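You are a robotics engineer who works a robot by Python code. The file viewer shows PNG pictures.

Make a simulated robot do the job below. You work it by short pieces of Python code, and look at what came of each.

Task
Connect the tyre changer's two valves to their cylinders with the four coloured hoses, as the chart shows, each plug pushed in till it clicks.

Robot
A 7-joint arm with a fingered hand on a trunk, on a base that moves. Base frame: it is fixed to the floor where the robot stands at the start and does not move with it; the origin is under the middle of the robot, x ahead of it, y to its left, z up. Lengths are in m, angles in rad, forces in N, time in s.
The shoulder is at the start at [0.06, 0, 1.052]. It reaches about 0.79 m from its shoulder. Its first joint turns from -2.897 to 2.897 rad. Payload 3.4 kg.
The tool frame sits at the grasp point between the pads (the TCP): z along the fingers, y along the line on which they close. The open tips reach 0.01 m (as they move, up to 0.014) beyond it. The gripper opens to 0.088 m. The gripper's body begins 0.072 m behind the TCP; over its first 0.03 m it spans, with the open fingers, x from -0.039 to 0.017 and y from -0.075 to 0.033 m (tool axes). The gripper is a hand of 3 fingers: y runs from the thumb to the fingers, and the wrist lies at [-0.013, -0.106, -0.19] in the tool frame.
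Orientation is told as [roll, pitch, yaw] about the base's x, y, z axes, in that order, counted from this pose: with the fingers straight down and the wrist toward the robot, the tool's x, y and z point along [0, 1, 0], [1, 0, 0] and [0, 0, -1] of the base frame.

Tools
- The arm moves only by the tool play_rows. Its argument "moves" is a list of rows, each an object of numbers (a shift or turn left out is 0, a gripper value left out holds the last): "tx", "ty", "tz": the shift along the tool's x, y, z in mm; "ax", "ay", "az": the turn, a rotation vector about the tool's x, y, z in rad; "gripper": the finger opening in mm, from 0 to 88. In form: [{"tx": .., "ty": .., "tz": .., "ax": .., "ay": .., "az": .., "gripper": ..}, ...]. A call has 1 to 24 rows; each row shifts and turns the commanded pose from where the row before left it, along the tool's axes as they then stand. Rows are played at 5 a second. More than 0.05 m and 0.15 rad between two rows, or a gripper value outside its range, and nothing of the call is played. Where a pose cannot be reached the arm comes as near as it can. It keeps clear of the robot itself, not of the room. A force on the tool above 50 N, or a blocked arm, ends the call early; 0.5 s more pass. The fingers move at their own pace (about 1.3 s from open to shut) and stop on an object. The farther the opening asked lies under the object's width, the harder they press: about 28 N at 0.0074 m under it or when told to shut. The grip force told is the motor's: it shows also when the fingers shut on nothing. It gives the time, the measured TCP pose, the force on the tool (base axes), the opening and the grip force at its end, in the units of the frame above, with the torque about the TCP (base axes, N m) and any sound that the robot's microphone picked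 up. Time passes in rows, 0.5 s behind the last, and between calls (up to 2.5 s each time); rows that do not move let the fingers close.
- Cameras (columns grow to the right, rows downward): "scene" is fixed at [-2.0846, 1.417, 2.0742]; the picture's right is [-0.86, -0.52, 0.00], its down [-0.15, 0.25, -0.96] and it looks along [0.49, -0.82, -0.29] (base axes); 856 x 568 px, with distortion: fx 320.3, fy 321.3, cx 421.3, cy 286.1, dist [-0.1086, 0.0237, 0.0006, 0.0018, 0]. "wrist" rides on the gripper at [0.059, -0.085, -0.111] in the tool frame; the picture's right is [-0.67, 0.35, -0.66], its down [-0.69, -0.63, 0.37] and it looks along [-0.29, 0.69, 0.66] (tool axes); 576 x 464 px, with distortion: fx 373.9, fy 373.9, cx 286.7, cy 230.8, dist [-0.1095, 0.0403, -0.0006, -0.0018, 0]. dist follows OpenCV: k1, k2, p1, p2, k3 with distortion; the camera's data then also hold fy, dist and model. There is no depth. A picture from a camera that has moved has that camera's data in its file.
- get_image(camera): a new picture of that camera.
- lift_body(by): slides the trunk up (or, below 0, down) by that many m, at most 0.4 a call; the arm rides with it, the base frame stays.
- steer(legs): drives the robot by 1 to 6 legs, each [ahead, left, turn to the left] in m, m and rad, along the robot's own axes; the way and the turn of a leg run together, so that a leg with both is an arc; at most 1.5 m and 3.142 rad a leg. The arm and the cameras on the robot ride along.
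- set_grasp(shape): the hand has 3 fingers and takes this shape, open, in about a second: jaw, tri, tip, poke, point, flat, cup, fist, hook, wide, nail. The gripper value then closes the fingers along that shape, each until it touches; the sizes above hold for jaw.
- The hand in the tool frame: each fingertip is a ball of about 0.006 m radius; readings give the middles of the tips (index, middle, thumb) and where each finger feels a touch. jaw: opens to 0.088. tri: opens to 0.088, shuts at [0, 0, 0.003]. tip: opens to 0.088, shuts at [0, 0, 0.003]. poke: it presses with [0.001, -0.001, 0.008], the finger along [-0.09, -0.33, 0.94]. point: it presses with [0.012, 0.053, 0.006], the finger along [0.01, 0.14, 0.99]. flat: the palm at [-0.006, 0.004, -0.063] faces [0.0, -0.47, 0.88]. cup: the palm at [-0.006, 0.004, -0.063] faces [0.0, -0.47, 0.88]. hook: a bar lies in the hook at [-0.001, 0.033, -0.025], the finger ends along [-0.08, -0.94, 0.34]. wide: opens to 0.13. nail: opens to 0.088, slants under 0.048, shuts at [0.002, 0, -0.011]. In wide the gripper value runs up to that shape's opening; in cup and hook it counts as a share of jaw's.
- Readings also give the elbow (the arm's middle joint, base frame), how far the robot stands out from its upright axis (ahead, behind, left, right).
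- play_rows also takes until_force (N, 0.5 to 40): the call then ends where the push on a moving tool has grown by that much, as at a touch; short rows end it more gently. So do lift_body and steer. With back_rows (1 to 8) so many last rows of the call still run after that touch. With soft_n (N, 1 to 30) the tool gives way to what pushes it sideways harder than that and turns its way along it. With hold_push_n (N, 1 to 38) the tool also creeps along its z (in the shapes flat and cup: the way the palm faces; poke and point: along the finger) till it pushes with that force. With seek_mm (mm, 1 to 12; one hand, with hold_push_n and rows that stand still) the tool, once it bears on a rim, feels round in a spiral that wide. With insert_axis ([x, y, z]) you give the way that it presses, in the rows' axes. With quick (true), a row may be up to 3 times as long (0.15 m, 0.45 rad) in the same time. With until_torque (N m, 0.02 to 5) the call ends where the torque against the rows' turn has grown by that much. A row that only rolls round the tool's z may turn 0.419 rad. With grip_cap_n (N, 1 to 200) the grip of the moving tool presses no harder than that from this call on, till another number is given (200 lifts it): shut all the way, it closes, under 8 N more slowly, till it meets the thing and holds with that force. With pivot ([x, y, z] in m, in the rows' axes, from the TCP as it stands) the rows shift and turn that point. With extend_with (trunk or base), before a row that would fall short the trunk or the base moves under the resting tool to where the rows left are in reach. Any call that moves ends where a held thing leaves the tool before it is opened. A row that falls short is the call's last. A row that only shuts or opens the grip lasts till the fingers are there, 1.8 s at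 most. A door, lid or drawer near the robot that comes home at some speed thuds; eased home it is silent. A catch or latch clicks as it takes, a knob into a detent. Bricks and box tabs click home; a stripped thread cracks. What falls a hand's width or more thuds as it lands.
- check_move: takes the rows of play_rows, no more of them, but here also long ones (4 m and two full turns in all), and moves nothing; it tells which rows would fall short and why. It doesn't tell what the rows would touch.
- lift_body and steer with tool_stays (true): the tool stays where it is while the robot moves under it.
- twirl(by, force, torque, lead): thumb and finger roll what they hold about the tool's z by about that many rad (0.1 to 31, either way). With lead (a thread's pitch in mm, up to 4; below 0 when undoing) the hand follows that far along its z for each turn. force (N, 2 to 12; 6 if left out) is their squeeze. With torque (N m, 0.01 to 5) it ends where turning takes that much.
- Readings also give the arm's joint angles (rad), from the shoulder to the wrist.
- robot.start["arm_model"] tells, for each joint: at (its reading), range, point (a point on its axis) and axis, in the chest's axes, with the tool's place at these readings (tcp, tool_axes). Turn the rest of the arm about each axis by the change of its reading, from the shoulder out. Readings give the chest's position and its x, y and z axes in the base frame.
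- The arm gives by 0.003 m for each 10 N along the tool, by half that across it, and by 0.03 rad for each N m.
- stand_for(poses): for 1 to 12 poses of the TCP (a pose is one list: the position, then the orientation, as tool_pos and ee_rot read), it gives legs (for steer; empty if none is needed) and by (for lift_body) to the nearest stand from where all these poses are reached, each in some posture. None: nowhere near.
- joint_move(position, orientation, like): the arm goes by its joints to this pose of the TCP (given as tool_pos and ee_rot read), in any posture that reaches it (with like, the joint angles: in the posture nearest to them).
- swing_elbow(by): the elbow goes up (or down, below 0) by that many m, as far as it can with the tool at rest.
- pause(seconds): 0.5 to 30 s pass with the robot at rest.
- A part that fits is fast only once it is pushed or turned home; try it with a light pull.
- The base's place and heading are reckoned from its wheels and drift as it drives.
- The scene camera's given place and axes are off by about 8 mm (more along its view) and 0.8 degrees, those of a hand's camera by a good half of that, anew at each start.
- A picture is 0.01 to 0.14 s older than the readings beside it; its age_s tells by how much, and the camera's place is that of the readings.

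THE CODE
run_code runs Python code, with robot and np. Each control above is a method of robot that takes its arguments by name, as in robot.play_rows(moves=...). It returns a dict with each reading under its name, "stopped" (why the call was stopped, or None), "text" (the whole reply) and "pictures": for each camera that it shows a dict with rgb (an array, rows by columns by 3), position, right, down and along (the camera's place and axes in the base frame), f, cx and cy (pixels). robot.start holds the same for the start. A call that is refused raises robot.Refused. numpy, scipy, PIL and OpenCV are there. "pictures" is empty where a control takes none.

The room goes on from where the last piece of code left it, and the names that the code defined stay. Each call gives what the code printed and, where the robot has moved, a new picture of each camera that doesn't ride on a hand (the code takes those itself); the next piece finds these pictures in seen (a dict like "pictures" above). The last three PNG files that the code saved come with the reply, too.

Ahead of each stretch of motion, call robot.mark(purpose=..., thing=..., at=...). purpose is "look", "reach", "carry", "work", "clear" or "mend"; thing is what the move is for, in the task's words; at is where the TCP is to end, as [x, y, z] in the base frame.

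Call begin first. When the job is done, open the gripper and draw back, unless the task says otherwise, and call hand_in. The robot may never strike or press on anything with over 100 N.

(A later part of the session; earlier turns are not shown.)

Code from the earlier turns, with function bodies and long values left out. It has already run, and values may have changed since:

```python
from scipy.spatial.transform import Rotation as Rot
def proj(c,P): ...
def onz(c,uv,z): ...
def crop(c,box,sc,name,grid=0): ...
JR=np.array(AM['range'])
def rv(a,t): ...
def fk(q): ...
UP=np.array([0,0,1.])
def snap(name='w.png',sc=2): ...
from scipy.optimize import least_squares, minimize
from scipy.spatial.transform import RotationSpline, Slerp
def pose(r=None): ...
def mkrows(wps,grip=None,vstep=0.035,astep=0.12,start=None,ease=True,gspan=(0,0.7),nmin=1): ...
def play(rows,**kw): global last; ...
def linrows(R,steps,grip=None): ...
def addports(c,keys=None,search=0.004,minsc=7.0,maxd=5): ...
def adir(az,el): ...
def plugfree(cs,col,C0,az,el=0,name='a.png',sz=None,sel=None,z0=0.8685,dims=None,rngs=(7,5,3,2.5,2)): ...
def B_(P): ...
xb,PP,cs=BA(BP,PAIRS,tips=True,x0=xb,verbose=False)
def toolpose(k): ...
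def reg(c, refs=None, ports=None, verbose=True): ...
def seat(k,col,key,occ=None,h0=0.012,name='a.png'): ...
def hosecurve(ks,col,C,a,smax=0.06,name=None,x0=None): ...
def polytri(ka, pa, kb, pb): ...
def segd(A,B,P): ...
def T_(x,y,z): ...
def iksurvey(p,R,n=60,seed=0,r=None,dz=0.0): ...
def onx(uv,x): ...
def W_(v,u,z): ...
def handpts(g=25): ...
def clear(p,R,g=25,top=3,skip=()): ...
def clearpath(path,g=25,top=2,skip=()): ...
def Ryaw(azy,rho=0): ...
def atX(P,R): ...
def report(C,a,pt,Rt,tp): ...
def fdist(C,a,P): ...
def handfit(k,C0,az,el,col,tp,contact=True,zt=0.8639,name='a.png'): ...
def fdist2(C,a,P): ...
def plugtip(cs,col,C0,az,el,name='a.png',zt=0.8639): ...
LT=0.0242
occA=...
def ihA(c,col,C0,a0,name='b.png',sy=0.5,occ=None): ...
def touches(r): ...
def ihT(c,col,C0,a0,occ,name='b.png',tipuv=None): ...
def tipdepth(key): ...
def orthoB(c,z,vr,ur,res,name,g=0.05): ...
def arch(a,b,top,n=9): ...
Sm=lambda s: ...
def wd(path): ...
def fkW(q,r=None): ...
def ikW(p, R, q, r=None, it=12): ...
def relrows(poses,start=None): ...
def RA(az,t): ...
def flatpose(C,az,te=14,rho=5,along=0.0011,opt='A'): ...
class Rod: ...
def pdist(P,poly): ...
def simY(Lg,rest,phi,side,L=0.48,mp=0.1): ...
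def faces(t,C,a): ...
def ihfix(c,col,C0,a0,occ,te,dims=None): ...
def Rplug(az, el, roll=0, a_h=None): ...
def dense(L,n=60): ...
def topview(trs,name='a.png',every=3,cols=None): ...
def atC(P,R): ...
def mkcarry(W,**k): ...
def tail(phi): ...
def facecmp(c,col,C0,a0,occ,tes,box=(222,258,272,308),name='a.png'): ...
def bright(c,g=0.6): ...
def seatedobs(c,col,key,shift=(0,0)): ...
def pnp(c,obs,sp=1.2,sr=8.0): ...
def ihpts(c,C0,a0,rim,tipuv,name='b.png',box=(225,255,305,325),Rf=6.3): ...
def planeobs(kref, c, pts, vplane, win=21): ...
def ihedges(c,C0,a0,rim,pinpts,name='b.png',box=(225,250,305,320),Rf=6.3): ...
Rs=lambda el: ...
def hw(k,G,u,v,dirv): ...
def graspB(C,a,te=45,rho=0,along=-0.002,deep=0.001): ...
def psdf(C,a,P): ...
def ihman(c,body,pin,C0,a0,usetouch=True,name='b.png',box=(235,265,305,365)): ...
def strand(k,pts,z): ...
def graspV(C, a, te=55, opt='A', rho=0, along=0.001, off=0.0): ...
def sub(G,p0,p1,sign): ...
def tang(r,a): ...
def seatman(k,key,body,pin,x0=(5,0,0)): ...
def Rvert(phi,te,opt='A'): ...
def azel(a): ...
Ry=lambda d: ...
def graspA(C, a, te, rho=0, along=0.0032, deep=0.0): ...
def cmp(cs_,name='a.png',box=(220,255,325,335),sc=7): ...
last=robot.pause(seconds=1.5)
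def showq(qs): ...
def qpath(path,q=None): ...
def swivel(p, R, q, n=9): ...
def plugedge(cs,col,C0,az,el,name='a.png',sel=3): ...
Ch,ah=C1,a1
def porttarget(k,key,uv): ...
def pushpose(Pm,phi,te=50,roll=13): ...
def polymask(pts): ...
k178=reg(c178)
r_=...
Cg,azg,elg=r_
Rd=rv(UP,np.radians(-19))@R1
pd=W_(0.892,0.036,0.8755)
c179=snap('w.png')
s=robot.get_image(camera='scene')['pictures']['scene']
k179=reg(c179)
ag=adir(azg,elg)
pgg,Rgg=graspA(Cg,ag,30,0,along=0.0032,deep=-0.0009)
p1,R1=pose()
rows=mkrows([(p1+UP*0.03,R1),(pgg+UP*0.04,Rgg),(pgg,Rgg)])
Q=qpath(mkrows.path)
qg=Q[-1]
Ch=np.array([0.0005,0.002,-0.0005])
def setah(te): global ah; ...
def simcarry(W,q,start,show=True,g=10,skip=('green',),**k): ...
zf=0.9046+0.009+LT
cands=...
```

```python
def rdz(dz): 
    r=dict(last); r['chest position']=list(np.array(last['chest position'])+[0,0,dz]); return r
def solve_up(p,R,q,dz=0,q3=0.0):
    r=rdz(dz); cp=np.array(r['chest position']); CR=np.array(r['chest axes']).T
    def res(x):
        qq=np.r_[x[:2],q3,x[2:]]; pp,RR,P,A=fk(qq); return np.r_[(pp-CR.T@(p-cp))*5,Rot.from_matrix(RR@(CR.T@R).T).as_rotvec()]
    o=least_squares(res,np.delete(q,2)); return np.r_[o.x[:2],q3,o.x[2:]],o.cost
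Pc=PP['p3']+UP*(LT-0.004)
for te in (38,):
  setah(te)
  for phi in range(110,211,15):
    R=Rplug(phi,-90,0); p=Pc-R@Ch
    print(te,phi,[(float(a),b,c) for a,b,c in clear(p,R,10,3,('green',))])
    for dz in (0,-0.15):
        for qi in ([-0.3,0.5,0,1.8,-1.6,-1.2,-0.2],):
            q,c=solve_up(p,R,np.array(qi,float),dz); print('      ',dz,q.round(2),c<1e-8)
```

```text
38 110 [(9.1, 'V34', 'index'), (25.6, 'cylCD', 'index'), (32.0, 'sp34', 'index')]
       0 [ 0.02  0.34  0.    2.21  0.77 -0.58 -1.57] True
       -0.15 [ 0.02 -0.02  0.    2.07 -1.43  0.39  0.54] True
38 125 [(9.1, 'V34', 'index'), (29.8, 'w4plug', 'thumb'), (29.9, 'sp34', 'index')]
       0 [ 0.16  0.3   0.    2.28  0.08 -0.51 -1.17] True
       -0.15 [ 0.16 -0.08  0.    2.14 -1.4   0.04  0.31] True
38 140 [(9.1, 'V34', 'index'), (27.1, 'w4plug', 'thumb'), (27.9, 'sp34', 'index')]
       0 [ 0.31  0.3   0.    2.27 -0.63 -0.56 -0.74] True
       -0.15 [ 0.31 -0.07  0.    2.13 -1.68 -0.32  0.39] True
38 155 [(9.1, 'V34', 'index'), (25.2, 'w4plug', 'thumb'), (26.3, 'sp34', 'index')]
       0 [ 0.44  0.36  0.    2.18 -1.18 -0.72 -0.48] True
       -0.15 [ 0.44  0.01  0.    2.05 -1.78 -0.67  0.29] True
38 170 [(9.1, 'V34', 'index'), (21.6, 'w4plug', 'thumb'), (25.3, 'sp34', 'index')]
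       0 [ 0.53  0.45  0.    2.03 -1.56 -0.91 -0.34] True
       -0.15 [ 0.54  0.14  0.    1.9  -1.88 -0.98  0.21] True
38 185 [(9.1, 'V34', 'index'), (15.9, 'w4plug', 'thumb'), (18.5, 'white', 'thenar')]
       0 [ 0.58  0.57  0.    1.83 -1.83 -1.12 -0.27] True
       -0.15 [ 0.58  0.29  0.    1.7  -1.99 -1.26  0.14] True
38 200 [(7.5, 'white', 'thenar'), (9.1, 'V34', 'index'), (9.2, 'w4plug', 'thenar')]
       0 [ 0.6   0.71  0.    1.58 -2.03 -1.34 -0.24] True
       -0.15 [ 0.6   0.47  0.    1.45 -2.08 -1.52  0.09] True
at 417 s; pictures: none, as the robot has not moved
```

```python
def simcarry(W,q,start,show=True,g=10,skip=('green',),dz=0,**k):
    wp=[atC(W_(*w[:3]),Rplug(*w[3:])) for w in W]; rows=mkrows(wp,start=start,**k); path=mkrows.path
    q=np.array(q); o=[]; r=rdz(dz)
    q=ikW(*start,q,r=r,it=15)[0]; q=ikW(*start,q,r=r,it=15)[0]
    for p,R in path:
        qn,e,er,P=ikW(p,R,q,r=r,it=15); m=np.minimum(qn-JR[:,0],JR[:,1]-qn); cl=clear(p,R,g,1,skip)[0]; cl=(float(cl[0]),)+cl[1:]
        o.append((qn,e,er,m.min(),np.abs(qn-q).max(),cl)); q=qn
        if show: print(B_(p),azel(R@ah),qn.round(2),round(e*1e3,1),round(er,2),'dq',round(o[-1][4],2),cl)
    print('n',len(rows),'maxerr',round(max(x[1] for x in o)*1e3,1),round(max(x[2] for x in o),3),'margin',round(min(x[3] for x in o),2),'dq',round(max(x[4] for x in o),2),'end',q.round(2),'minclear',min(x[5] for x in o[2:]))
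    return rows,path
setah(38)
Wg=[(0.814,-0.034,0.90,97,-38,0),(0.795,-0.09,0.945,98,-58,0),(0.775,-0.2,0.965,100,-72,0),(0.80,-0.305,0.96,104,-84,0),(0.856,-0.348,zf,108,-90,0)]
for dz in (0,-0.08): simcarry(Wg,qg,(pgg,Rgg),dz=dz)
for phi in (100,110,125,140,170):
    p,R=pushpose(PP['p3']+W_(-0.001,-0.001,0.0375),phi)
    print(phi,[(float(a),b,c) for a,b,c in clear(p,R,22,4,('green',))],[solve_up(p,R,np.array([0,0.3,0,2.2,-2,0.5,1.3]),dz)[0].round(2) for dz in (0,-0.08)])
```

```text
[ 0.8142 -0.032   0.891 ] (98, -36) [-0.8   0.42 -0.32  1.97 -0.57  0.19  0.97] 0.0 0.0 dq 0.07 (18.5, 'plate', 'middle')
[ 0.8095 -0.0405  0.9094] (97, -41) [-0.89  0.38 -0.39  1.97 -0.62  0.3   0.99] 0.0 0.0 dq 0.11 (33.4, 'plate', 'middle')
[ 0.804  -0.0557  0.9254] (97, -47) [-0.96  0.34 -0.45  1.98 -0.7   0.41  1.01] 0.0 0.0 dq 0.1 (47.8, 'sp12', 'middle')
[ 0.7979 -0.0747  0.9377] (98, -53) [-1.02  0.29 -0.49  2.01 -0.79  0.5   1.02] 0.0 0.0 dq 0.09 (48.4, 'V12', 'middle')
[ 0.7916 -0.0962  0.9465] (98, -59) [-1.07  0.25 -0.53  2.05 -0.89  0.56  1.04] 0.0 0.0 dq 0.1 (44.1, 'V12', 'middle')
[ 0.7853 -0.1237  0.9543] (99, -63) [-1.09  0.19 -0.57  2.11 -0.99  0.59  1.05] 0.0 0.0 dq 0.1 (45.0, 'V12', 'index')
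[ 0.7793 -0.1558  0.9607] (99, -67) [-1.1   0.12 -0.61  2.19 -1.11  0.62  1.06] 0.0 0.0 dq 0.12 (52.7, 'V12', 'index')
[ 0.7746 -0.1881  0.9644] (100, -70) [-1.09  0.06 -0.65  2.26 -1.23  0.64  1.08] 0.0 0.0 dq 0.12 (37.6, 'yellow', 'middle')
[ 0.7726 -0.2185  0.9647] (100, -74) [-1.07  0.02 -0.68  2.32 -1.36  0.64  1.11] 0.0 0.0 dq 0.13 (32.0, 'yellow', 'middle')
[ 0.7766 -0.2518  0.9638] (101, -77) [-1.02  0.01 -0.72  2.36 -1.52  0.61  1.15] 0.0 0.0 dq 0.15 (36.6, 'yellow', 'indexP')
[ 0.7859 -0.2834  0.9621] (102, -81) [-0.97  0.04 -0.77  2.37 -1.68  0.55  1.21] 0.0 0.0 dq 0.16 (36.7, 'yellow', 'palm')
[ 0.7996 -0.3079  0.9597] (104, -84) [-0.93  0.11 -0.81  2.35 -1.85  0.5   1.31] 0.0 0.0 dq 0.17 (37.1, 'yellow', 'palm')
[ 0.8192 -0.3277  0.9529] (105, -87) [-0.86  0.23 -0.83  2.31 -2.07  0.43  1.5 ] 0.0 0.0 dq 0.22 (37.1, 'V34', 'index')
[ 0.8412 -0.3427  0.9434] (106, -89) [-0.76  0.35 -0.79  2.24 -2.29  0.4   1.71] 0.0 0.0 dq 0.22 (27.6, 'V34', 'index')
[ 0.8543 -0.3493  0.9378] (-64, -90) [-0.7   0.41 -0.75  2.19 -2.38  0.4   1.8 ] 0.0 0.0 dq 0.09 (22.0, 'V34', 'index')
n 15 maxerr 0.0 0.0 margin 0.19 dq 0.22 end [-0.7   0.41 -0.75  2.19 -2.38  0.4   1.8 ] minclear (22.0, 'V34', 'index')
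[ 0.8142 -0.032   0.891 ] (98, -36) [-0.55  0.24 -0.04  1.9  -0.51  0.44  0.81] 0.0 0.0 dq 0.07 (18.5, 'plate', 'middle')
[ 0.8095 -0.0405  0.9094] (97, -41) [-0.6   0.2  -0.06  1.89 -0.58  0.55  0.84] 0.0 0.0 dq 0.11 (33.4, 'plate', 'middle')
[ 0.804  -0.0557  0.9254] (97, -47) [-0.63  0.16 -0.07  1.88 -0.66  0.65  0.84] 0.0 0.0 dq 0.1 (47.8, 'sp12', 'middle')
[ 0.7979 -0.0747  0.9377] (98, -53) [-0.65  0.12 -0.08  1.9  -0.74  0.73  0.84] 0.0 0.0 dq 0.08 (48.4, 'V12', 'middle')
[ 0.7916 -0.0962  0.9465] (98, -59) [-0.66  0.08 -0.09  1.93 -0.82  0.79  0.83] 0.0 0.0 dq 0.08 (44.1, 'V12', 'middle')
[ 0.7853 -0.1237  0.9543] (99, -63) [-0.65  0.02 -0.1   2.   -0.87  0.81  0.8 ] 0.0 0.0 dq 0.06 (45.0, 'V12', 'index')
[ 0.7793 -0.1558  0.9607] (99, -67) [-0.63 -0.05 -0.12  2.07 -0.93  0.81  0.76] 0.0 0.0 dq 0.07 (52.7, 'V12', 'index')
[ 0.7746 -0.1881  0.9644] (100, -70) [-0.6  -0.11 -0.14  2.14 -1.    0.8   0.73] 0.0 0.0 dq 0.07 (37.6, 'yellow', 'middle')
[ 0.7726 -0.2185  0.9647] (100, -74) [-0.57 -0.15 -0.17  2.2  -1.08  0.77  0.71] 0.0 0.0 dq 0.08 (32.0, 'yellow', 'middle')
[ 0.7766 -0.2518  0.9638] (101, -77) [-0.53 -0.18 -0.21  2.25 -1.18  0.71  0.7 ] 0.0 0.0 dq 0.1 (36.6, 'yellow', 'indexP')
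[ 0.7859 -0.2834  0.9621] (102, -81) [-0.48 -0.17 -0.25  2.27 -1.29  0.65  0.69] 0.0 0.0 dq 0.11 (36.7, 'yellow', 'palm')
[ 0.7996 -0.3079  0.9597] (104, -84) [-0.43 -0.13 -0.29  2.26 -1.41  0.58  0.73] 0.0 0.0 dq 0.12 (37.1, 'yellow', 'palm')
[ 0.8192 -0.3277  0.9529] (105, -87) [-0.4  -0.05 -0.33  2.23 -1.56  0.5   0.81] 0.0 0.0 dq 0.15 (37.1, 'V34', 'index')
[ 0.8412 -0.3427  0.9434] (106, -89) [-0.37  0.05 -0.36  2.18 -1.72  0.44  0.93] 0.0 0.0 dq 0.16 (27.6, 'V34', 'index')
[ 0.8543 -0.3493  0.9378] (-64, -90) [-0.35  0.11 -0.37  2.14 -1.81  0.42  1.01] 0.0 0.0 dq 0.09 (22.0, 'V34', 'index')
n 15 maxerr 0.0 0.0 margin 0.3 dq 0.16 end [-0.35  0.11 -0.37  2.14 -1.81  0.42  1.01] minclear (22.0, 'V34', 'index')
100 [(29.3, 'V34', 'thumb'), (37.0, 'white', 'middle'), (37.4, 'w4plug', 'thumb'), (39.2, 'cylCD', 'index')] [array([ 0.06,  0.25,  0.  ,  2.23, -2.41,  0.52,  1.88]), array([ 0.06,  0.05,  0.  ,  2.17, -1.95,  0.37,  1.37])]
110 [(29.3, 'V34', 'thumb'), (34.3, 'w4plug', 'thumb'), (37.7, 'white', 'thumb'), (41.2, 'cylCD', 'index')] [array([ 0.15,  0.23,  0.  ,  2.27, -2.91,  0.46,  2.2 ]), array([ 0.15,  0.01,  0.  ,  2.21, -2.61,  0.2 ,  1.89])]
125 [(29.3, 'V34', 'thumb'), (29.9, 'w4plug', 'thumb'), (33.1, 'white', 'thumb'), (43.8, 'cylCD', 'index')] [array([ 0.3 ,  0.23,  0.  ,  2.27, -3.71,  0.5 ,  2.73]), array([ 0.3 ,  0.02,  0.  ,  2.21, -1.04, -0.31,  0.1 ])]
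140 [(26.0, 'w4plug', 'thumb'), (29.0, 'white', 'thumb'), (29.3, 'V34', 'thumb'), (44.4, 'cylCD', 'middle')] [array([ 0.44,  0.29,  0.  ,  2.19, -1.15, -0.67, -0.09]), array([ 0.44,  0.09,  0.  ,  2.13, -1.5 , -0.61,  0.33])]
170 [(20.0, 'white', 'thumb'), (20.8, 'w4plug', 'thumb'), (29.3, 'V34', 'thumb'), (47.0, 'sp34', 'index')] [array([ 0.58,  0.51,  0.  ,  1.84, -1.8 , -1.1 ,  0.11]), array([ 0.58,  0.35,  0.  ,  1.79, -1.89, -1.16,  0.35])]
at 417 s; pictures: none, as the robot has not moved
```

```python
p1,R1=pose()
play(linrows(R1,[-UP*0.002]*2),until_force=1.5)
robot.mark(purpose='clear',thing='red hose plug',at=list(map(float,p1+UP*0.035)))
play([dict(gripper=25),{}])
p1,R1=pose()
ppre=pgg+UP*0.036
robot.mark(purpose='reach',thing='green hose plug',at=list(map(float,pgg)))
rows=mkrows([(p1+UP*0.03,R1),((p1+ppre)/2+UP*0.035,Slerp([0,1],Rot.from_matrix([R1,Rgg]))(0.5).as_matrix()),(ppre,Rgg)],grip=28,vstep=0.03)
play(rows)
c180=snap('w.png'); addports(c180); k180=reg(c180); pt,Rt=toolpose(k180)
s=robot.get_image(camera='scene')['pictures']['scene']
crop(bright(s,0.8),(195,295,265,355),14,'s.png',10)
```

```text
stopped None
time_s 418.2
tool_pos [0.8475, 0.2807, 0.8711]
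ee_rot [0.117, -0.044, -0.221]
contact_force [0.5, -0.2, 1.8]
moment [-0.02, -0.04, -0.01]
finger_gap 0.0086
grasp_force 9.6
fingertips [[0.0035, 0.0111, 0.0026], [-0.0105, 0.0104, 0.0034], [-0.0005, -0.0102, 0.0028]]
joint angles [-0.846, 0.874, -0.283, 1.309, -0.611, 0.698, 1.66]
elbow [0.5406, 0.0643, 1.1943]
   touch: [[0.0041, 0.0072, 0.0028], [-0.0095, 0.0073, 0.0036], [-0.0015, -0.0068, 0.0024]]
   joints allow a turn about the tool's z of: [0.698, -2.443]
   robot x, y, heading: [0.3829, -0.1507, 0.276]
   chest position: [0.3786, -0.146, 1.0542]
stopped None
time_s 420.0
tool_pos [0.8473, 0.2806, 0.8709]
ee_rot [0.117, -0.044, -0.221]
contact_force [-0.5, -0.1, 0.9]
moment [0.02, 0.0, -0.03]
finger_gap 0.026
grasp_force 0.1
fingertips [[0.0049, 0.0181, 0.0031], [-0.0094, 0.0179, 0.0031], [0.0003, -0.0187, 0.0014]]
joint angles [-0.845, 0.874, -0.281, 1.309, -0.609, 0.7, 1.66]
elbow [0.5401, 0.0632, 1.1946]
   mean force: [0.17, 0.04, 0.97]
   touch: [-, -, [-0.0055, -0.0202, 0.0096]]
   joints allow a turn about the tool's z of: [0.698, -2.443]
   robot x, y, heading: [0.3829, -0.1507, 0.276]
   chest position: [0.3787, -0.1459, 1.0541]
stopped None
time_s 422.3
tool_pos [0.7948, 0.1976, 0.9126]
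ee_rot [0.072, -0.001, 0.397]
contact_force [-0.5, 0.8, 0.0]
moment [-0.01, 0.03, 0.02]
finger_gap 0.027
grasp_force 0.1
fingertips [[0.0048, 0.02, 0.0039], [-0.0085, 0.0198, 0.003], [0.0002, -0.0212, 0.0021]]
joint angles [-0.555, 0.36, -0.073, 1.953, -0.618, 0.243, 0.96]
elbow [0.5231, -0.0417, 1.287]
   joints allow a turn about the tool's z of: [2.269, -2.618]
   robot x, y, heading: [0.3829, -0.1507, 0.276]
   chest position: [0.3786, -0.1464, 1.0542]
p1 [438.8 398.7] [ 0.1 -5.8] 8.42 8.6 False
reg [-0.6 -0.7 -0.5 -2.8  2.3 -2.8] [96, 58, 60, 142] 0 tool [0.7949 0.196  0.9133] read [0.7948 0.1976 0.9126]
at 422 s; pictures: scene, w.png, s.png
```

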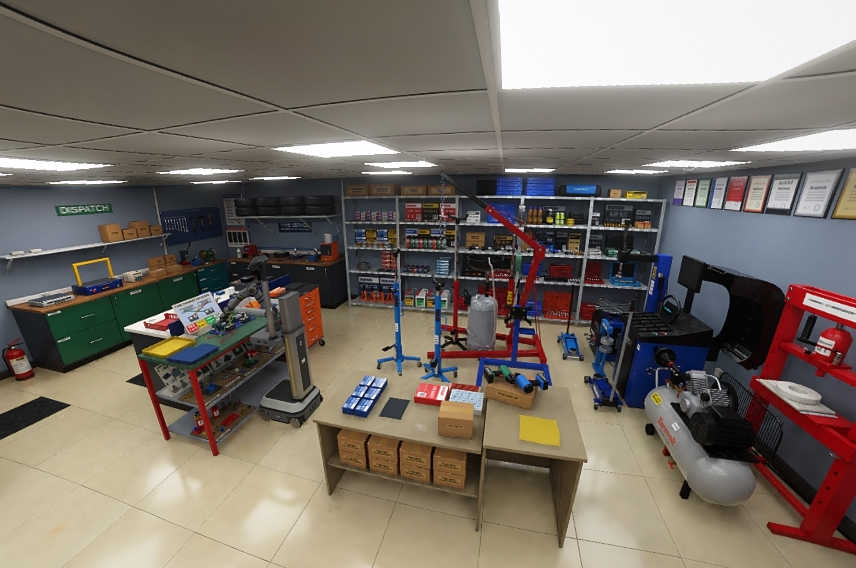

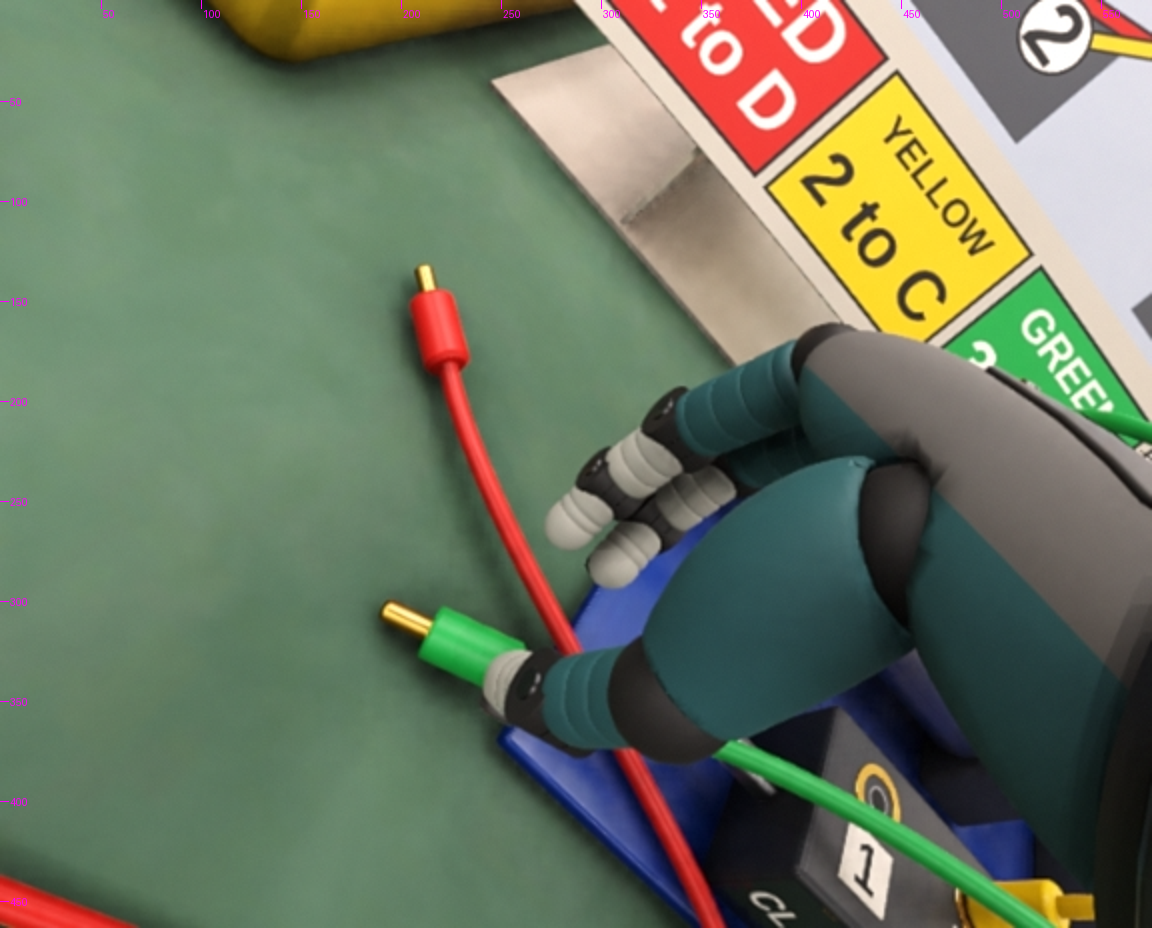

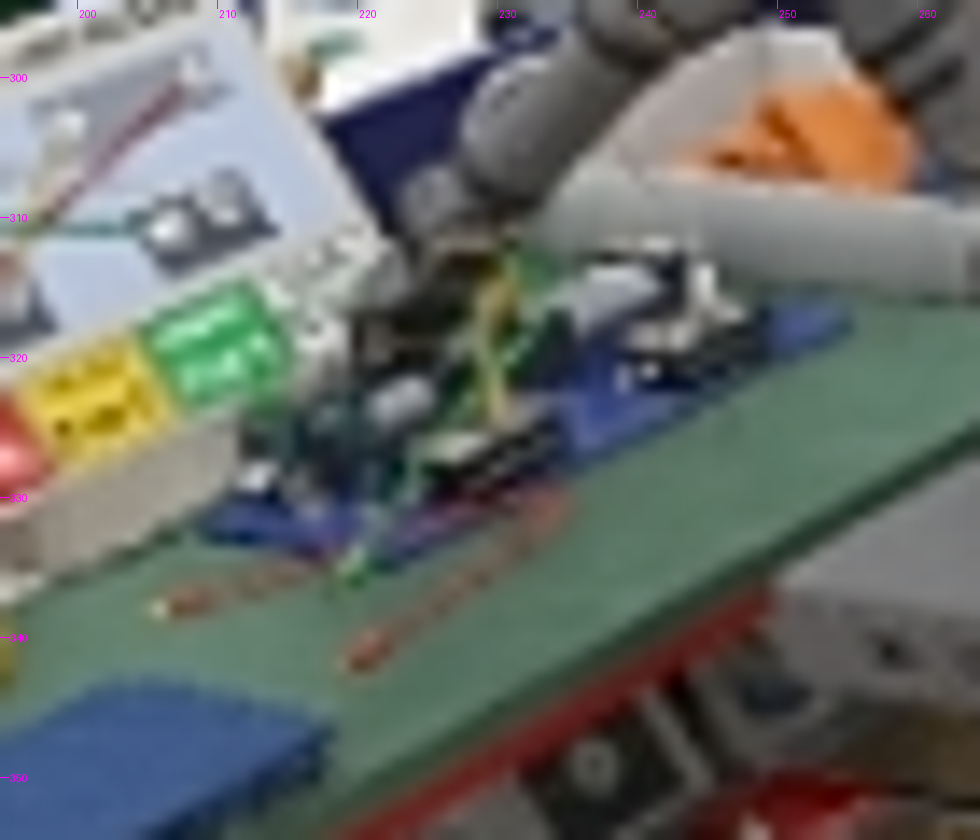

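```python
addports(c180,['p1'],maxd=9); k180=reg(c180); pt,Rt=toolpose(k180); print(proj(k180,PP['p1']))
k180['occ']=polymask([(238,345),(243,326),(256,321),(300,320),(330,380),(280,385)])
Cg2,azg2,elg2=plugtip([k178,k180],'green',Cg,azg,elg,name='a.png')
Cg3,azg3,elg3=plugtip([k180],'green',Cg2,azg2,elg2,name='b.png')
for uv in [(226,185),(243,240),(268,290),(284,320),(315,380),(355,460)]:
    print(uv,[B_(onz(k180,np.array(uv,float),z)) for z in (0.868,0.872)])
```

```text
p1 [438.8 398.7] [ 0.1 -5.8] 8.42 8.6 True
reg [-1.1 -0.7 -0.6 -2.8  2.  -2.6] [96, 58, 60, 142] 1 tool [0.7945 0.196  0.9133] read [0.7948 0.1976 0.9126]
[439.1168581  400.37579133]
plug [0.7956 0.1939 0.8741] [ 0.8182 -0.0329  0.8741] az 113.2 el -24.0 err 0.344
plug [0.796  0.1938 0.8735] [ 0.8186 -0.0331  0.8735] az 113.6 el -23.4 err 0.253
(226, 185) [array([0.8846, 0.022 , 0.868 ]), array([0.8806, 0.0218, 0.872 ])]
(243, 240) [array([ 0.8645, -0.008 ,  0.868 ]), array([ 0.861 , -0.0075,  0.872 ])]
(268, 290) [array([ 0.8524, -0.0375,  0.868 ]), array([ 0.8492, -0.0363,  0.872 ])]
(284, 320) [array([ 0.8457, -0.0554,  0.868 ]), array([ 0.8427, -0.0537,  0.872 ])]
(315, 380) [array([ 0.8319, -0.0901,  0.868 ]), array([ 0.8292, -0.0875,  0.872 ])]
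(355, 460) [array([ 0.8128, -0.1352,  0.868 ]), array([ 0.8106, -0.1315,  0.872 ])]
at 422 s; pictures: a.png, b.png
```

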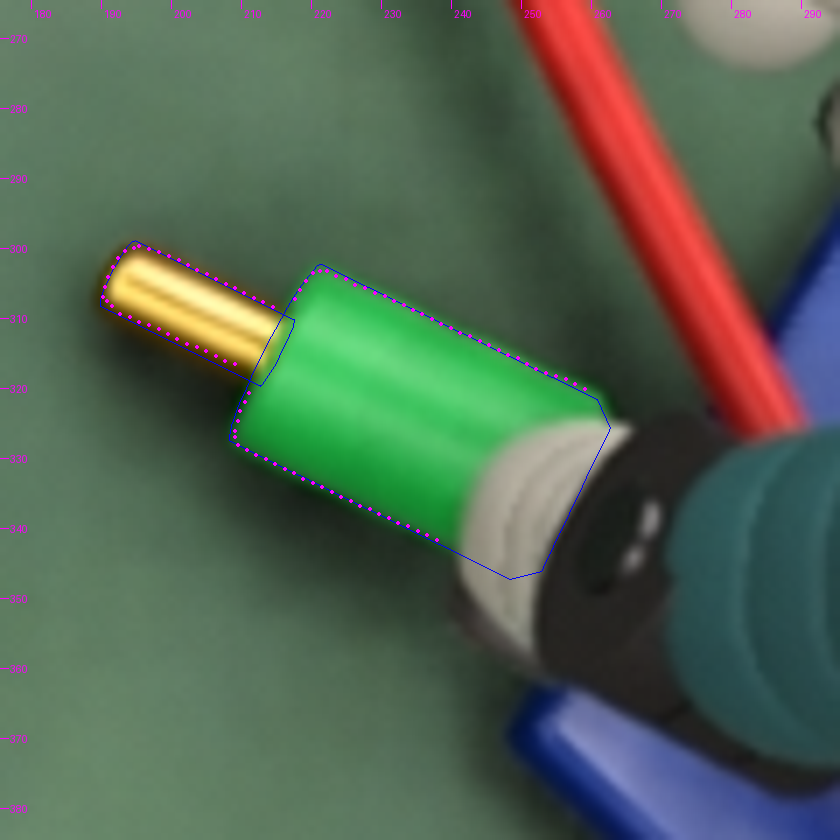

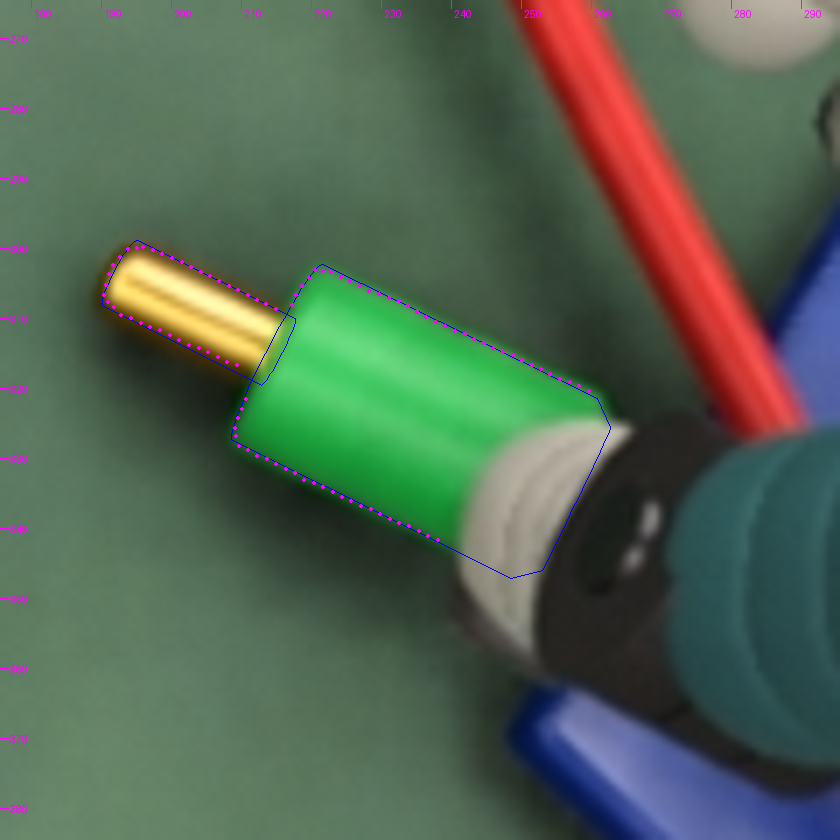

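```python
Cg=(Cg2+Cg3)/2; azg=113.4; elg=-23.7; ag=adir(azg,elg)
pgg,Rgg=graspA(Cg,ag,30,0,along=0.0032,deep=-0.0009); print(B_(pgg),clear(pgg,Rgg,23,3,('green',)))
setah(38)
Wg=[(0.814,-0.036,0.90,97,-38,0),(0.795,-0.09,0.945,98,-58,0),(0.777,-0.2,0.965,99,-72,0),(0.802,-0.305,0.96,101,-84,0),(0.856,-0.348,zf,103,-90,0)]
rows,path=simcarry(Wg,last['joint angles'],(pgg,Rgg),show=False)
r0=relrows([(pgg,Rgg)],start=(pt,Rt))
Pp=pushpose(PP['p3']+W_(-0.001,-0.001,0.0375),100)
ex=relrows([(path[-1][0]-UP*0.02,path[-1][1]),Pp],start=path[-1])
print(robot.check_move(moves=r0+rows+ex)['text'])
```

```text
[ 0.819  -0.0323  0.8758] [(np.float64(4.1), 'table', 'middle'), (np.float64(10.1), 'plate', 'middle'), (np.float64(52.6), 'sp12', 'palm')]
n 15 maxerr 0.0 0.0 margin 0.22 dq 0.15 end [-0.62  0.41 -0.63  2.15 -2.08  0.45  1.55] minclear (22.0, 'V34', 'index')
every row is in reach
fingertips at the last pose, as now bent (base frame): [[0.936, -0.088, 0.943], [0.939, -0.098, 0.953], [0.901, -0.109, 0.938]]
at 422 s; pictures: scene
```

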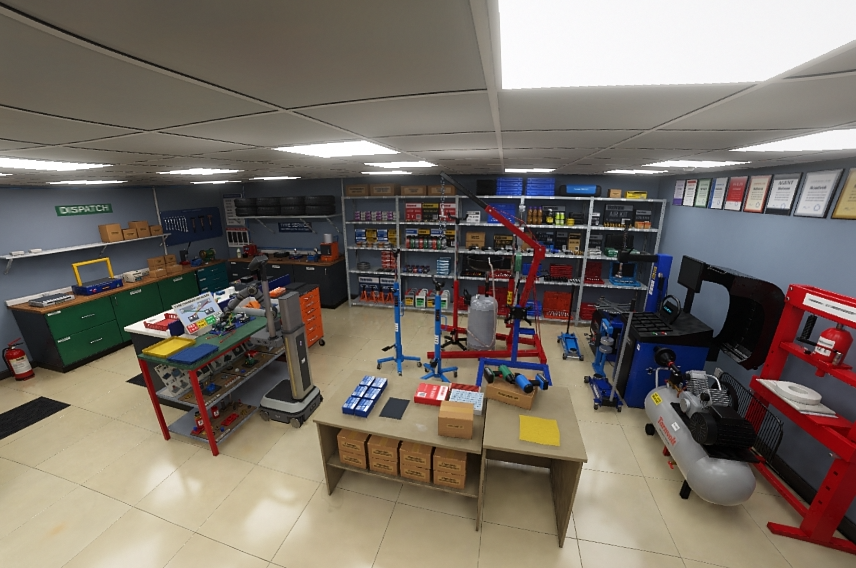

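```python
rows=mkrows([(pgg,Rgg)],start=(pt,Rt),vstep=0.012,grip=22,gspan=(0,1))
play(rows)
c181=snap(None); k181=reg(c181); pt,Rt=toolpose(k181)
k181['occ']=polymask([(240,335),(246,316),(262,311),(300,312),(330,380),(280,385)])
Cg4,azg4,elg4=plugtip([k181],'green',Cg,azg,elg,name='a.png')
report(Cg4,adir(azg4,elg4),pt,Rt,last['fingertips'])
p_,R_=graspA(Cg4,adir(azg4,elg4),30,0,along=0.0032,deep=-0.0009); print('need',(Rt.T@(p_-pt)*1e3).round(1))
```

```text
stopped None
time_s 423.9
tool_pos [0.7941, 0.196, 0.8764]
ee_rot [0.105, 0.006, 0.414]
contact_force [0.1, -0.1, 1.2]
moment [0.02, -0.01, 0.02]
finger_gap 0.0225
grasp_force 0.2
fingertips [[0.0049, 0.0174, 0.0022], [-0.009, 0.0164, 0.0034], [-0.0004, -0.018, 0.0023]]
joint angles [-0.585, 0.449, -0.136, 1.974, -0.642, 0.108, 1.002]
elbow [0.5321, -0.0241, 1.2736]
   joints allow a turn about the tool's z of: [2.443, -2.793]
   robot x, y, heading: [0.3829, -0.1507, 0.276]
   chest position: [0.3786, -0.1463, 1.0542]
reg [-0.3 -1.4 -0.7 -2.3  2.7 -1.5] [136, 82, 48, 45] 0 tool [0.7957 0.1932 0.8758] read [0.7941 0.196  0.8764]
plug [0.7989 0.1903 0.873 ] [ 0.8204 -0.0372  0.873 ] az 112.8 el -22.4 err 0.326
 tool C [-4.2  1.8  2.3] a [0.88  0.018 0.475] t_eff 28.3
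   index along 8.2 dist 16.1 deep -4.4
   middle along -3.4 dist 15.1 deep 3.2
   thumb along 3.0 dist 19.9 deep -1.8
need [-3.4  2.5  0.4]
at 424 s; pictures: scene, a.png
```

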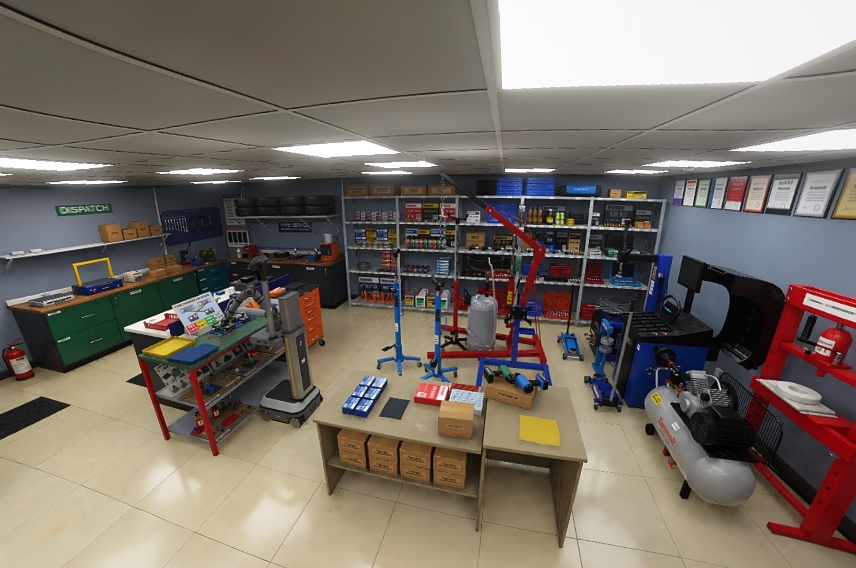

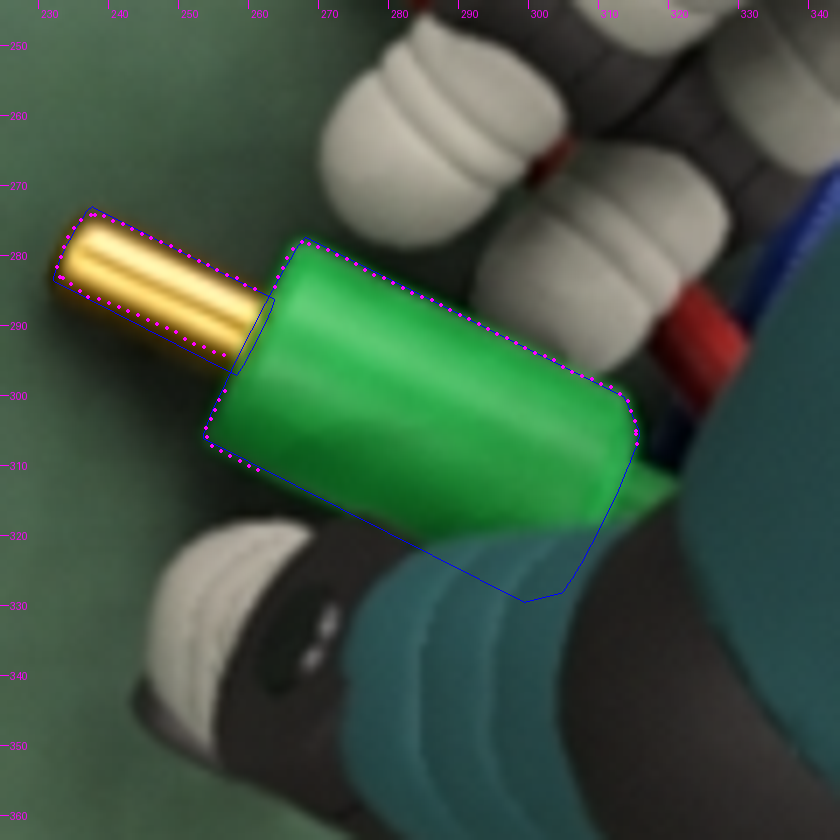

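```python
c182=snap(None); k182=dict(k181); k182['rgb']=c182['rgb']
for kk in ('lab','kp','de'): k182.pop(kk,None)
print([k for k in k181.keys()])
Cg5,azg5,elg5=plugtip([k182],'green',Cg4,azg4,elg4,name=None)
Cf,azf,elf=plugfree([k182],'green',Cg4,azg4,elg4,name='a.png',sel=2)
report(Cf,adir(azf,elf),pt,Rt,last['fingertips'])
crop(bright(c182),(0,0,576,464),2,'w.png',50)
```

```text
['position', 'right', 'down', 'along', 'f', 'cx', 'cy', 'fy', 'dist', 'model', 'age_s', 'rgb', 'r', 'kp', 'de', 'occ']
plug [0.801  0.1901 0.8752] [ 0.8224 -0.0381  0.8752] az 112.6 el -27.8 err 0.333
plug [0.8014 0.1901 0.8747] az 115.4 el -24.3 err 0.369 []
 tool C [-5.2  3.9  0.5] a [ 0.863 -0.024  0.505] t_eff 30.3
   index along 9.3 dist 14.1 deep -3.6
   middle along -2.1 dist 13.2 deep 4.4
   thumb along 5.6 dist 21.8 deep -0.9
at 424 s; pictures: a.png, w.png
```

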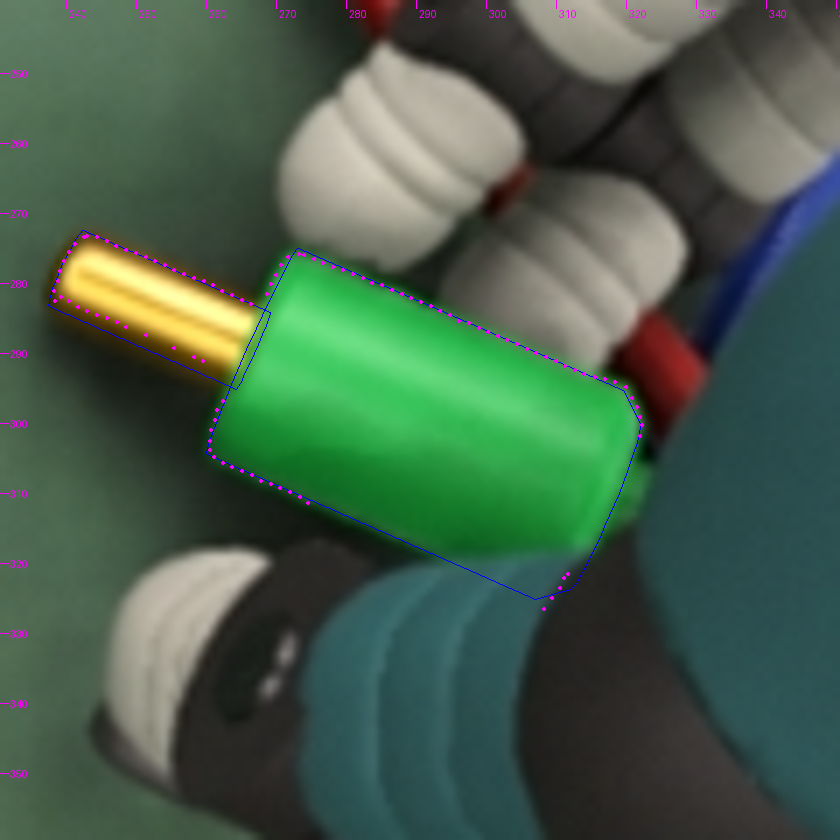

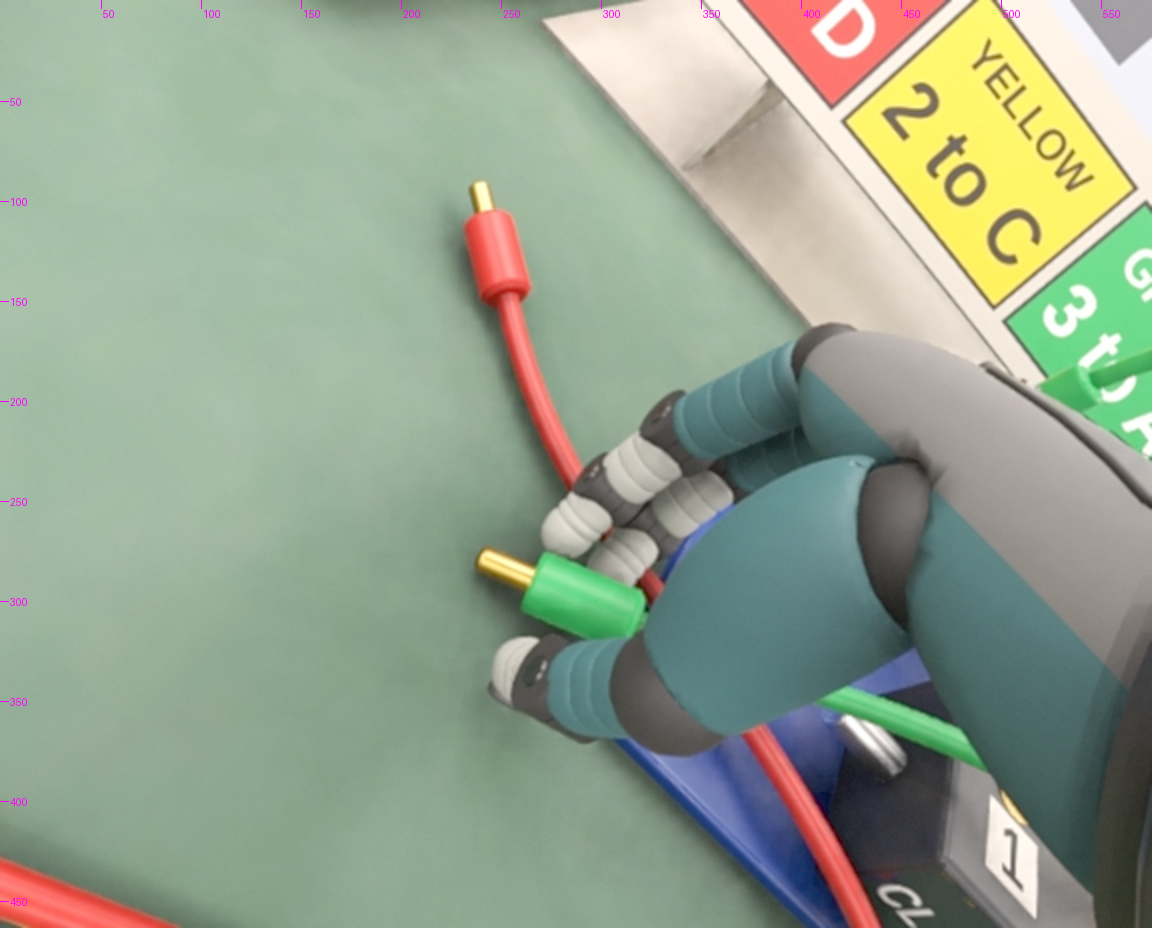

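```python
c183=snap(None); k183=dict(k181); k183['rgb']=c183['rgb']
Cg5,azg5,elg5=plugtip([k183],'green',Cg5,azg5+2,elg5+2,name='a.png')
Cf,azf,elf=plugfree([k183],'green',Cg5,azg5,elg5,name=None,sel=3)
report(Cg5,adir(azg5,elg5),pt,Rt,last['fingertips'])
print(np.abs(c183['rgb'][260:330,230:330].astype(int)-c182['rgb'][260:330,230:330]).mean(),np.abs(c181['rgb'][260:330,230:330].astype(int)-c182['rgb'][260:330,230:330]).mean())
p_,R_=graspA(Cg5,adir(azg5,elg5),30,0,along=0.0032,deep=-0.0009); print('need',(Rt.T@(p_-pt)*1e3).round(1),Rot.from_matrix(Rt.T@R_).as_rotvec().round(3),B_(p_),clear(p_,R_,20,2,('green',)),clear(p_,R_,10,2,('green',)))
```

```text
plug [0.801  0.1901 0.8752] [ 0.8224 -0.0381  0.8752] az 113.0 el -27.7 err 0.274
plug [0.8009 0.1901 0.8753] az 112.8 el -27.9 err 0.28 []
 tool C [-5.1  3.6  0.1] a [0.832 0.014 0.554] t_eff 33.7
   index along 9.7 dist 14.1 deep -3.8
   middle along -1.2 dist 13.7 deep 5.0
   thumb along 4.8 dist 21.7 deep -0.7
9.175619047619048 20.252523809523808
need [-4.1  4.3 -1.8] [-0.009 -0.064  0.012] [ 0.823  -0.0372  0.8771] [(np.float64(5.6), 'plate', 'middle'), (np.float64(6.2), 'table', 'middle')] [(np.float64(5.1), 'plate', 'middle'), (np.float64(6.2), 'table', 'middle')]
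at 424 s; pictures: a.png
```

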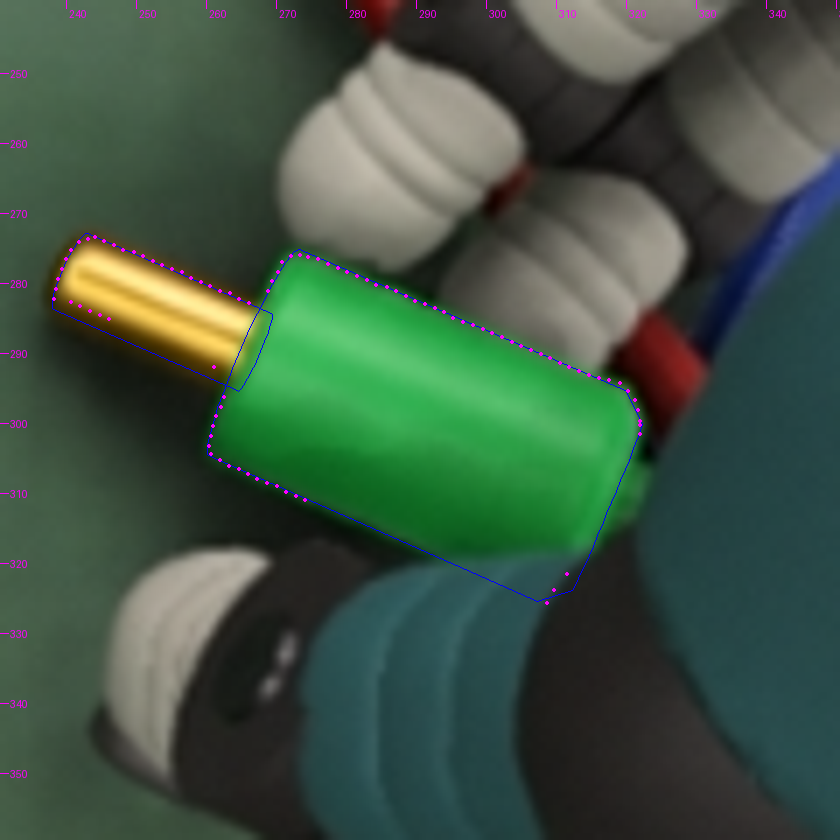

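```python
play([dict(tx=-2.0,ty=1.6,tz=-1.0,ay=-0.03,gripper=17),dict(tx=-2.0,ty=1.6,tz=-0.8,ay=-0.03),{}])
c184=snap(None); k184=reg(c184); pt,Rt=toolpose(k184)
k184['occ']=polymask([(240,330),(246,311),(262,306),(300,308),(330,380),(280,385)])
Cg6,azg6,elg6=plugtip([k184],'green',Cg5,azg5,elg5,name='a.png')
report(Cg6,adir(azg6,elg6),pt,Rt,last['fingertips'])
p_,R_=graspA(Cg6,adir(azg6,elg6),30,0,along=0.0032,deep=-0.0009); print('need',(Rt.T@(p_-pt)*1e3).round(1),Rot.from_matrix(Rt.T@R_).as_rotvec().round(3))
```

```text
stopped None
time_s 425.2
tool_pos [0.7994, 0.1934, 0.8763]
ee_rot [0.053, 0.007, 0.415]
contact_force [0.0, -0.2, 1.3]
moment [0.01, -0.01, 0.0]
finger_gap 0.0188
grasp_force 0.0
fingertips [[0.0055, 0.0158, 0.0035], [-0.009, 0.014, 0.0028], [-0.0002, -0.0149, 0.0017]]
joint angles [-0.632, 0.459, -0.176, 1.948, -0.663, 0.155, 1.007]
elbow [0.5316, -0.0188, 1.2717]
   joints allow a turn about the tool's z of: [2.269, -2.618]
   robot x, y, heading: [0.3829, -0.1507, 0.276]
   chest position: [0.3785, -0.1463, 1.0542]
reg [-0.1 -0.6  0.3 -2.2  5.6 -2.3] [175, 138, 80, 62] 0 tool [0.7995 0.192  0.8775] read [0.7994 0.1934 0.8763]
plug [0.8006 0.1906 0.8749] [ 0.8221 -0.0374  0.8749] az 112.4 el -27.2 err 0.342
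 tool C [-1.8  0.5  2.5] a [0.865 0.024 0.502] t_eff 30.1
   index along 7.2 dist 15.4 deep -2.8
   middle along -5.7 dist 14.2 deep 3.9
   thumb along 0.6 dist 15.4 deep -1.5
need [-0.9  1.1  0.5] [-0.012 -0.002  0.021]
at 425 s; pictures: scene, a.png
```

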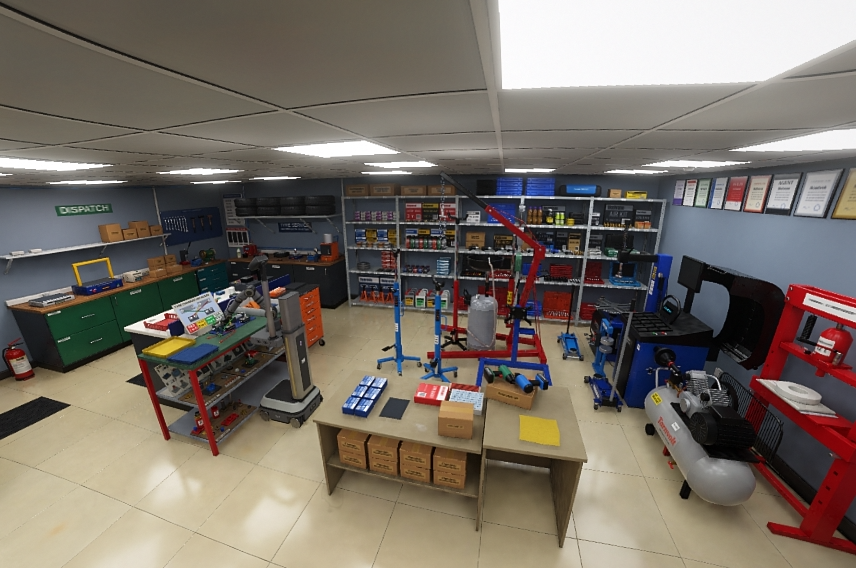

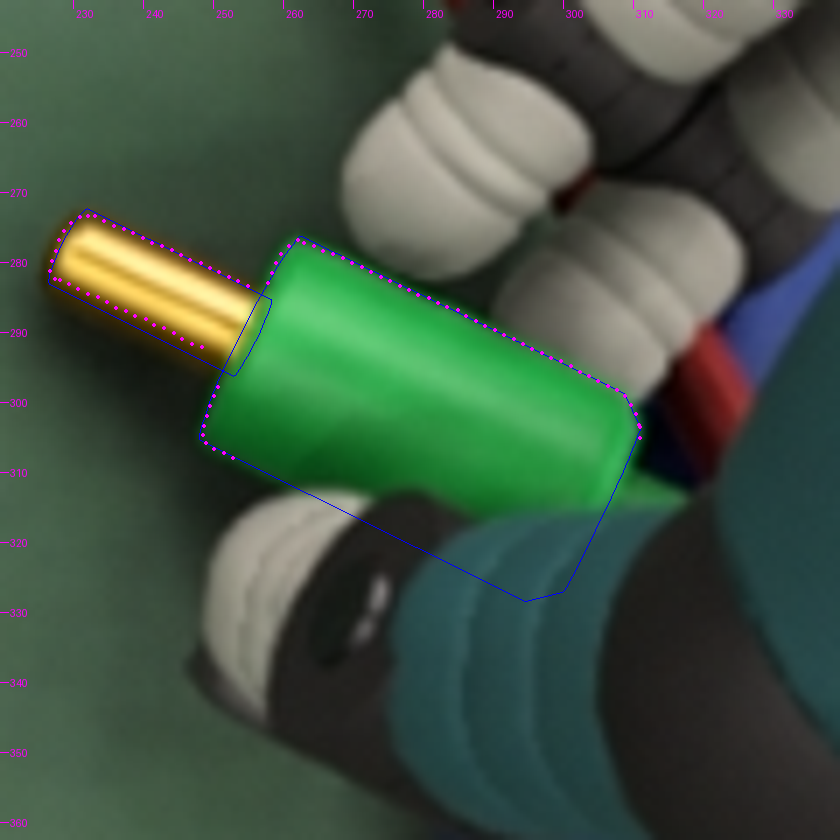

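```python
play([dict(tx=-0.7,ty=1.0,tz=0.5),{},dict(gripper=9),{},{}],grip_cap_n=22)
c185=snap(None)
C_=Rt.T@(Cg6-pt); a_=Rt.T@adir(azg6,elg6)
Ch,ah=ihT(c185,'green',np.array([-0.001,0,0.002]),a_,occA); report(Ch,ah,np.zeros(3),np.eye(3),last['fingertips']); print(tang(last,ah))
cmp([c184,c185],box=(215,255,325,345))
```

```text
stopped None
time_s 427.4
tool_pos [0.8014, 0.1914, 0.8766]
ee_rot [0.053, 0.007, 0.415]
contact_force [-0.5, -0.6, 2.7]
moment [0.04, 0.0, -0.01]
finger_gap 0.0093
grasp_force 4.3
fingertips [[0.0055, 0.0107, 0.0026], [-0.0089, 0.0103, 0.0037], [-0.0002, -0.0114, 0.0022]]
joint angles [-0.623, 0.461, -0.171, 1.946, -0.661, 0.154, 1.002]
elbow [0.5318, -0.0193, 1.2703]
   mean force: [0.11, 0.5, 1.38]
   touch: [[0.004, 0.0062, 0.0043], [-0.0086, 0.0062, 0.0034], [0.0001, -0.0078, 0.0027]]
   joints allow a turn about the tool's z of: [2.269, -2.618]
   robot x, y, heading: [0.3829, -0.1507, 0.276]
   chest position: [0.3785, -0.1463, 1.0542]
inhand 0.547 C [-1.3 -0.   3.9] a [0.883 0.056 0.467] t_eff 27.9 tip [20.1  1.3 15.2] res [ 2.1 -0.4  2.   0.9  1.9  2. ]
 tool C [-1.3 -0.   3.9] a [0.883 0.056 0.467] t_eff 27.9
   index along 6.0 dist 11.3 deep -4.3
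   middle along -6.2 dist 11.2 deep 3.4
   thumb along -0.5 dist 11.6 deep -2.0
[-26, 6, -5]
at 427 s; pictures: scene, b.png, a.png
```

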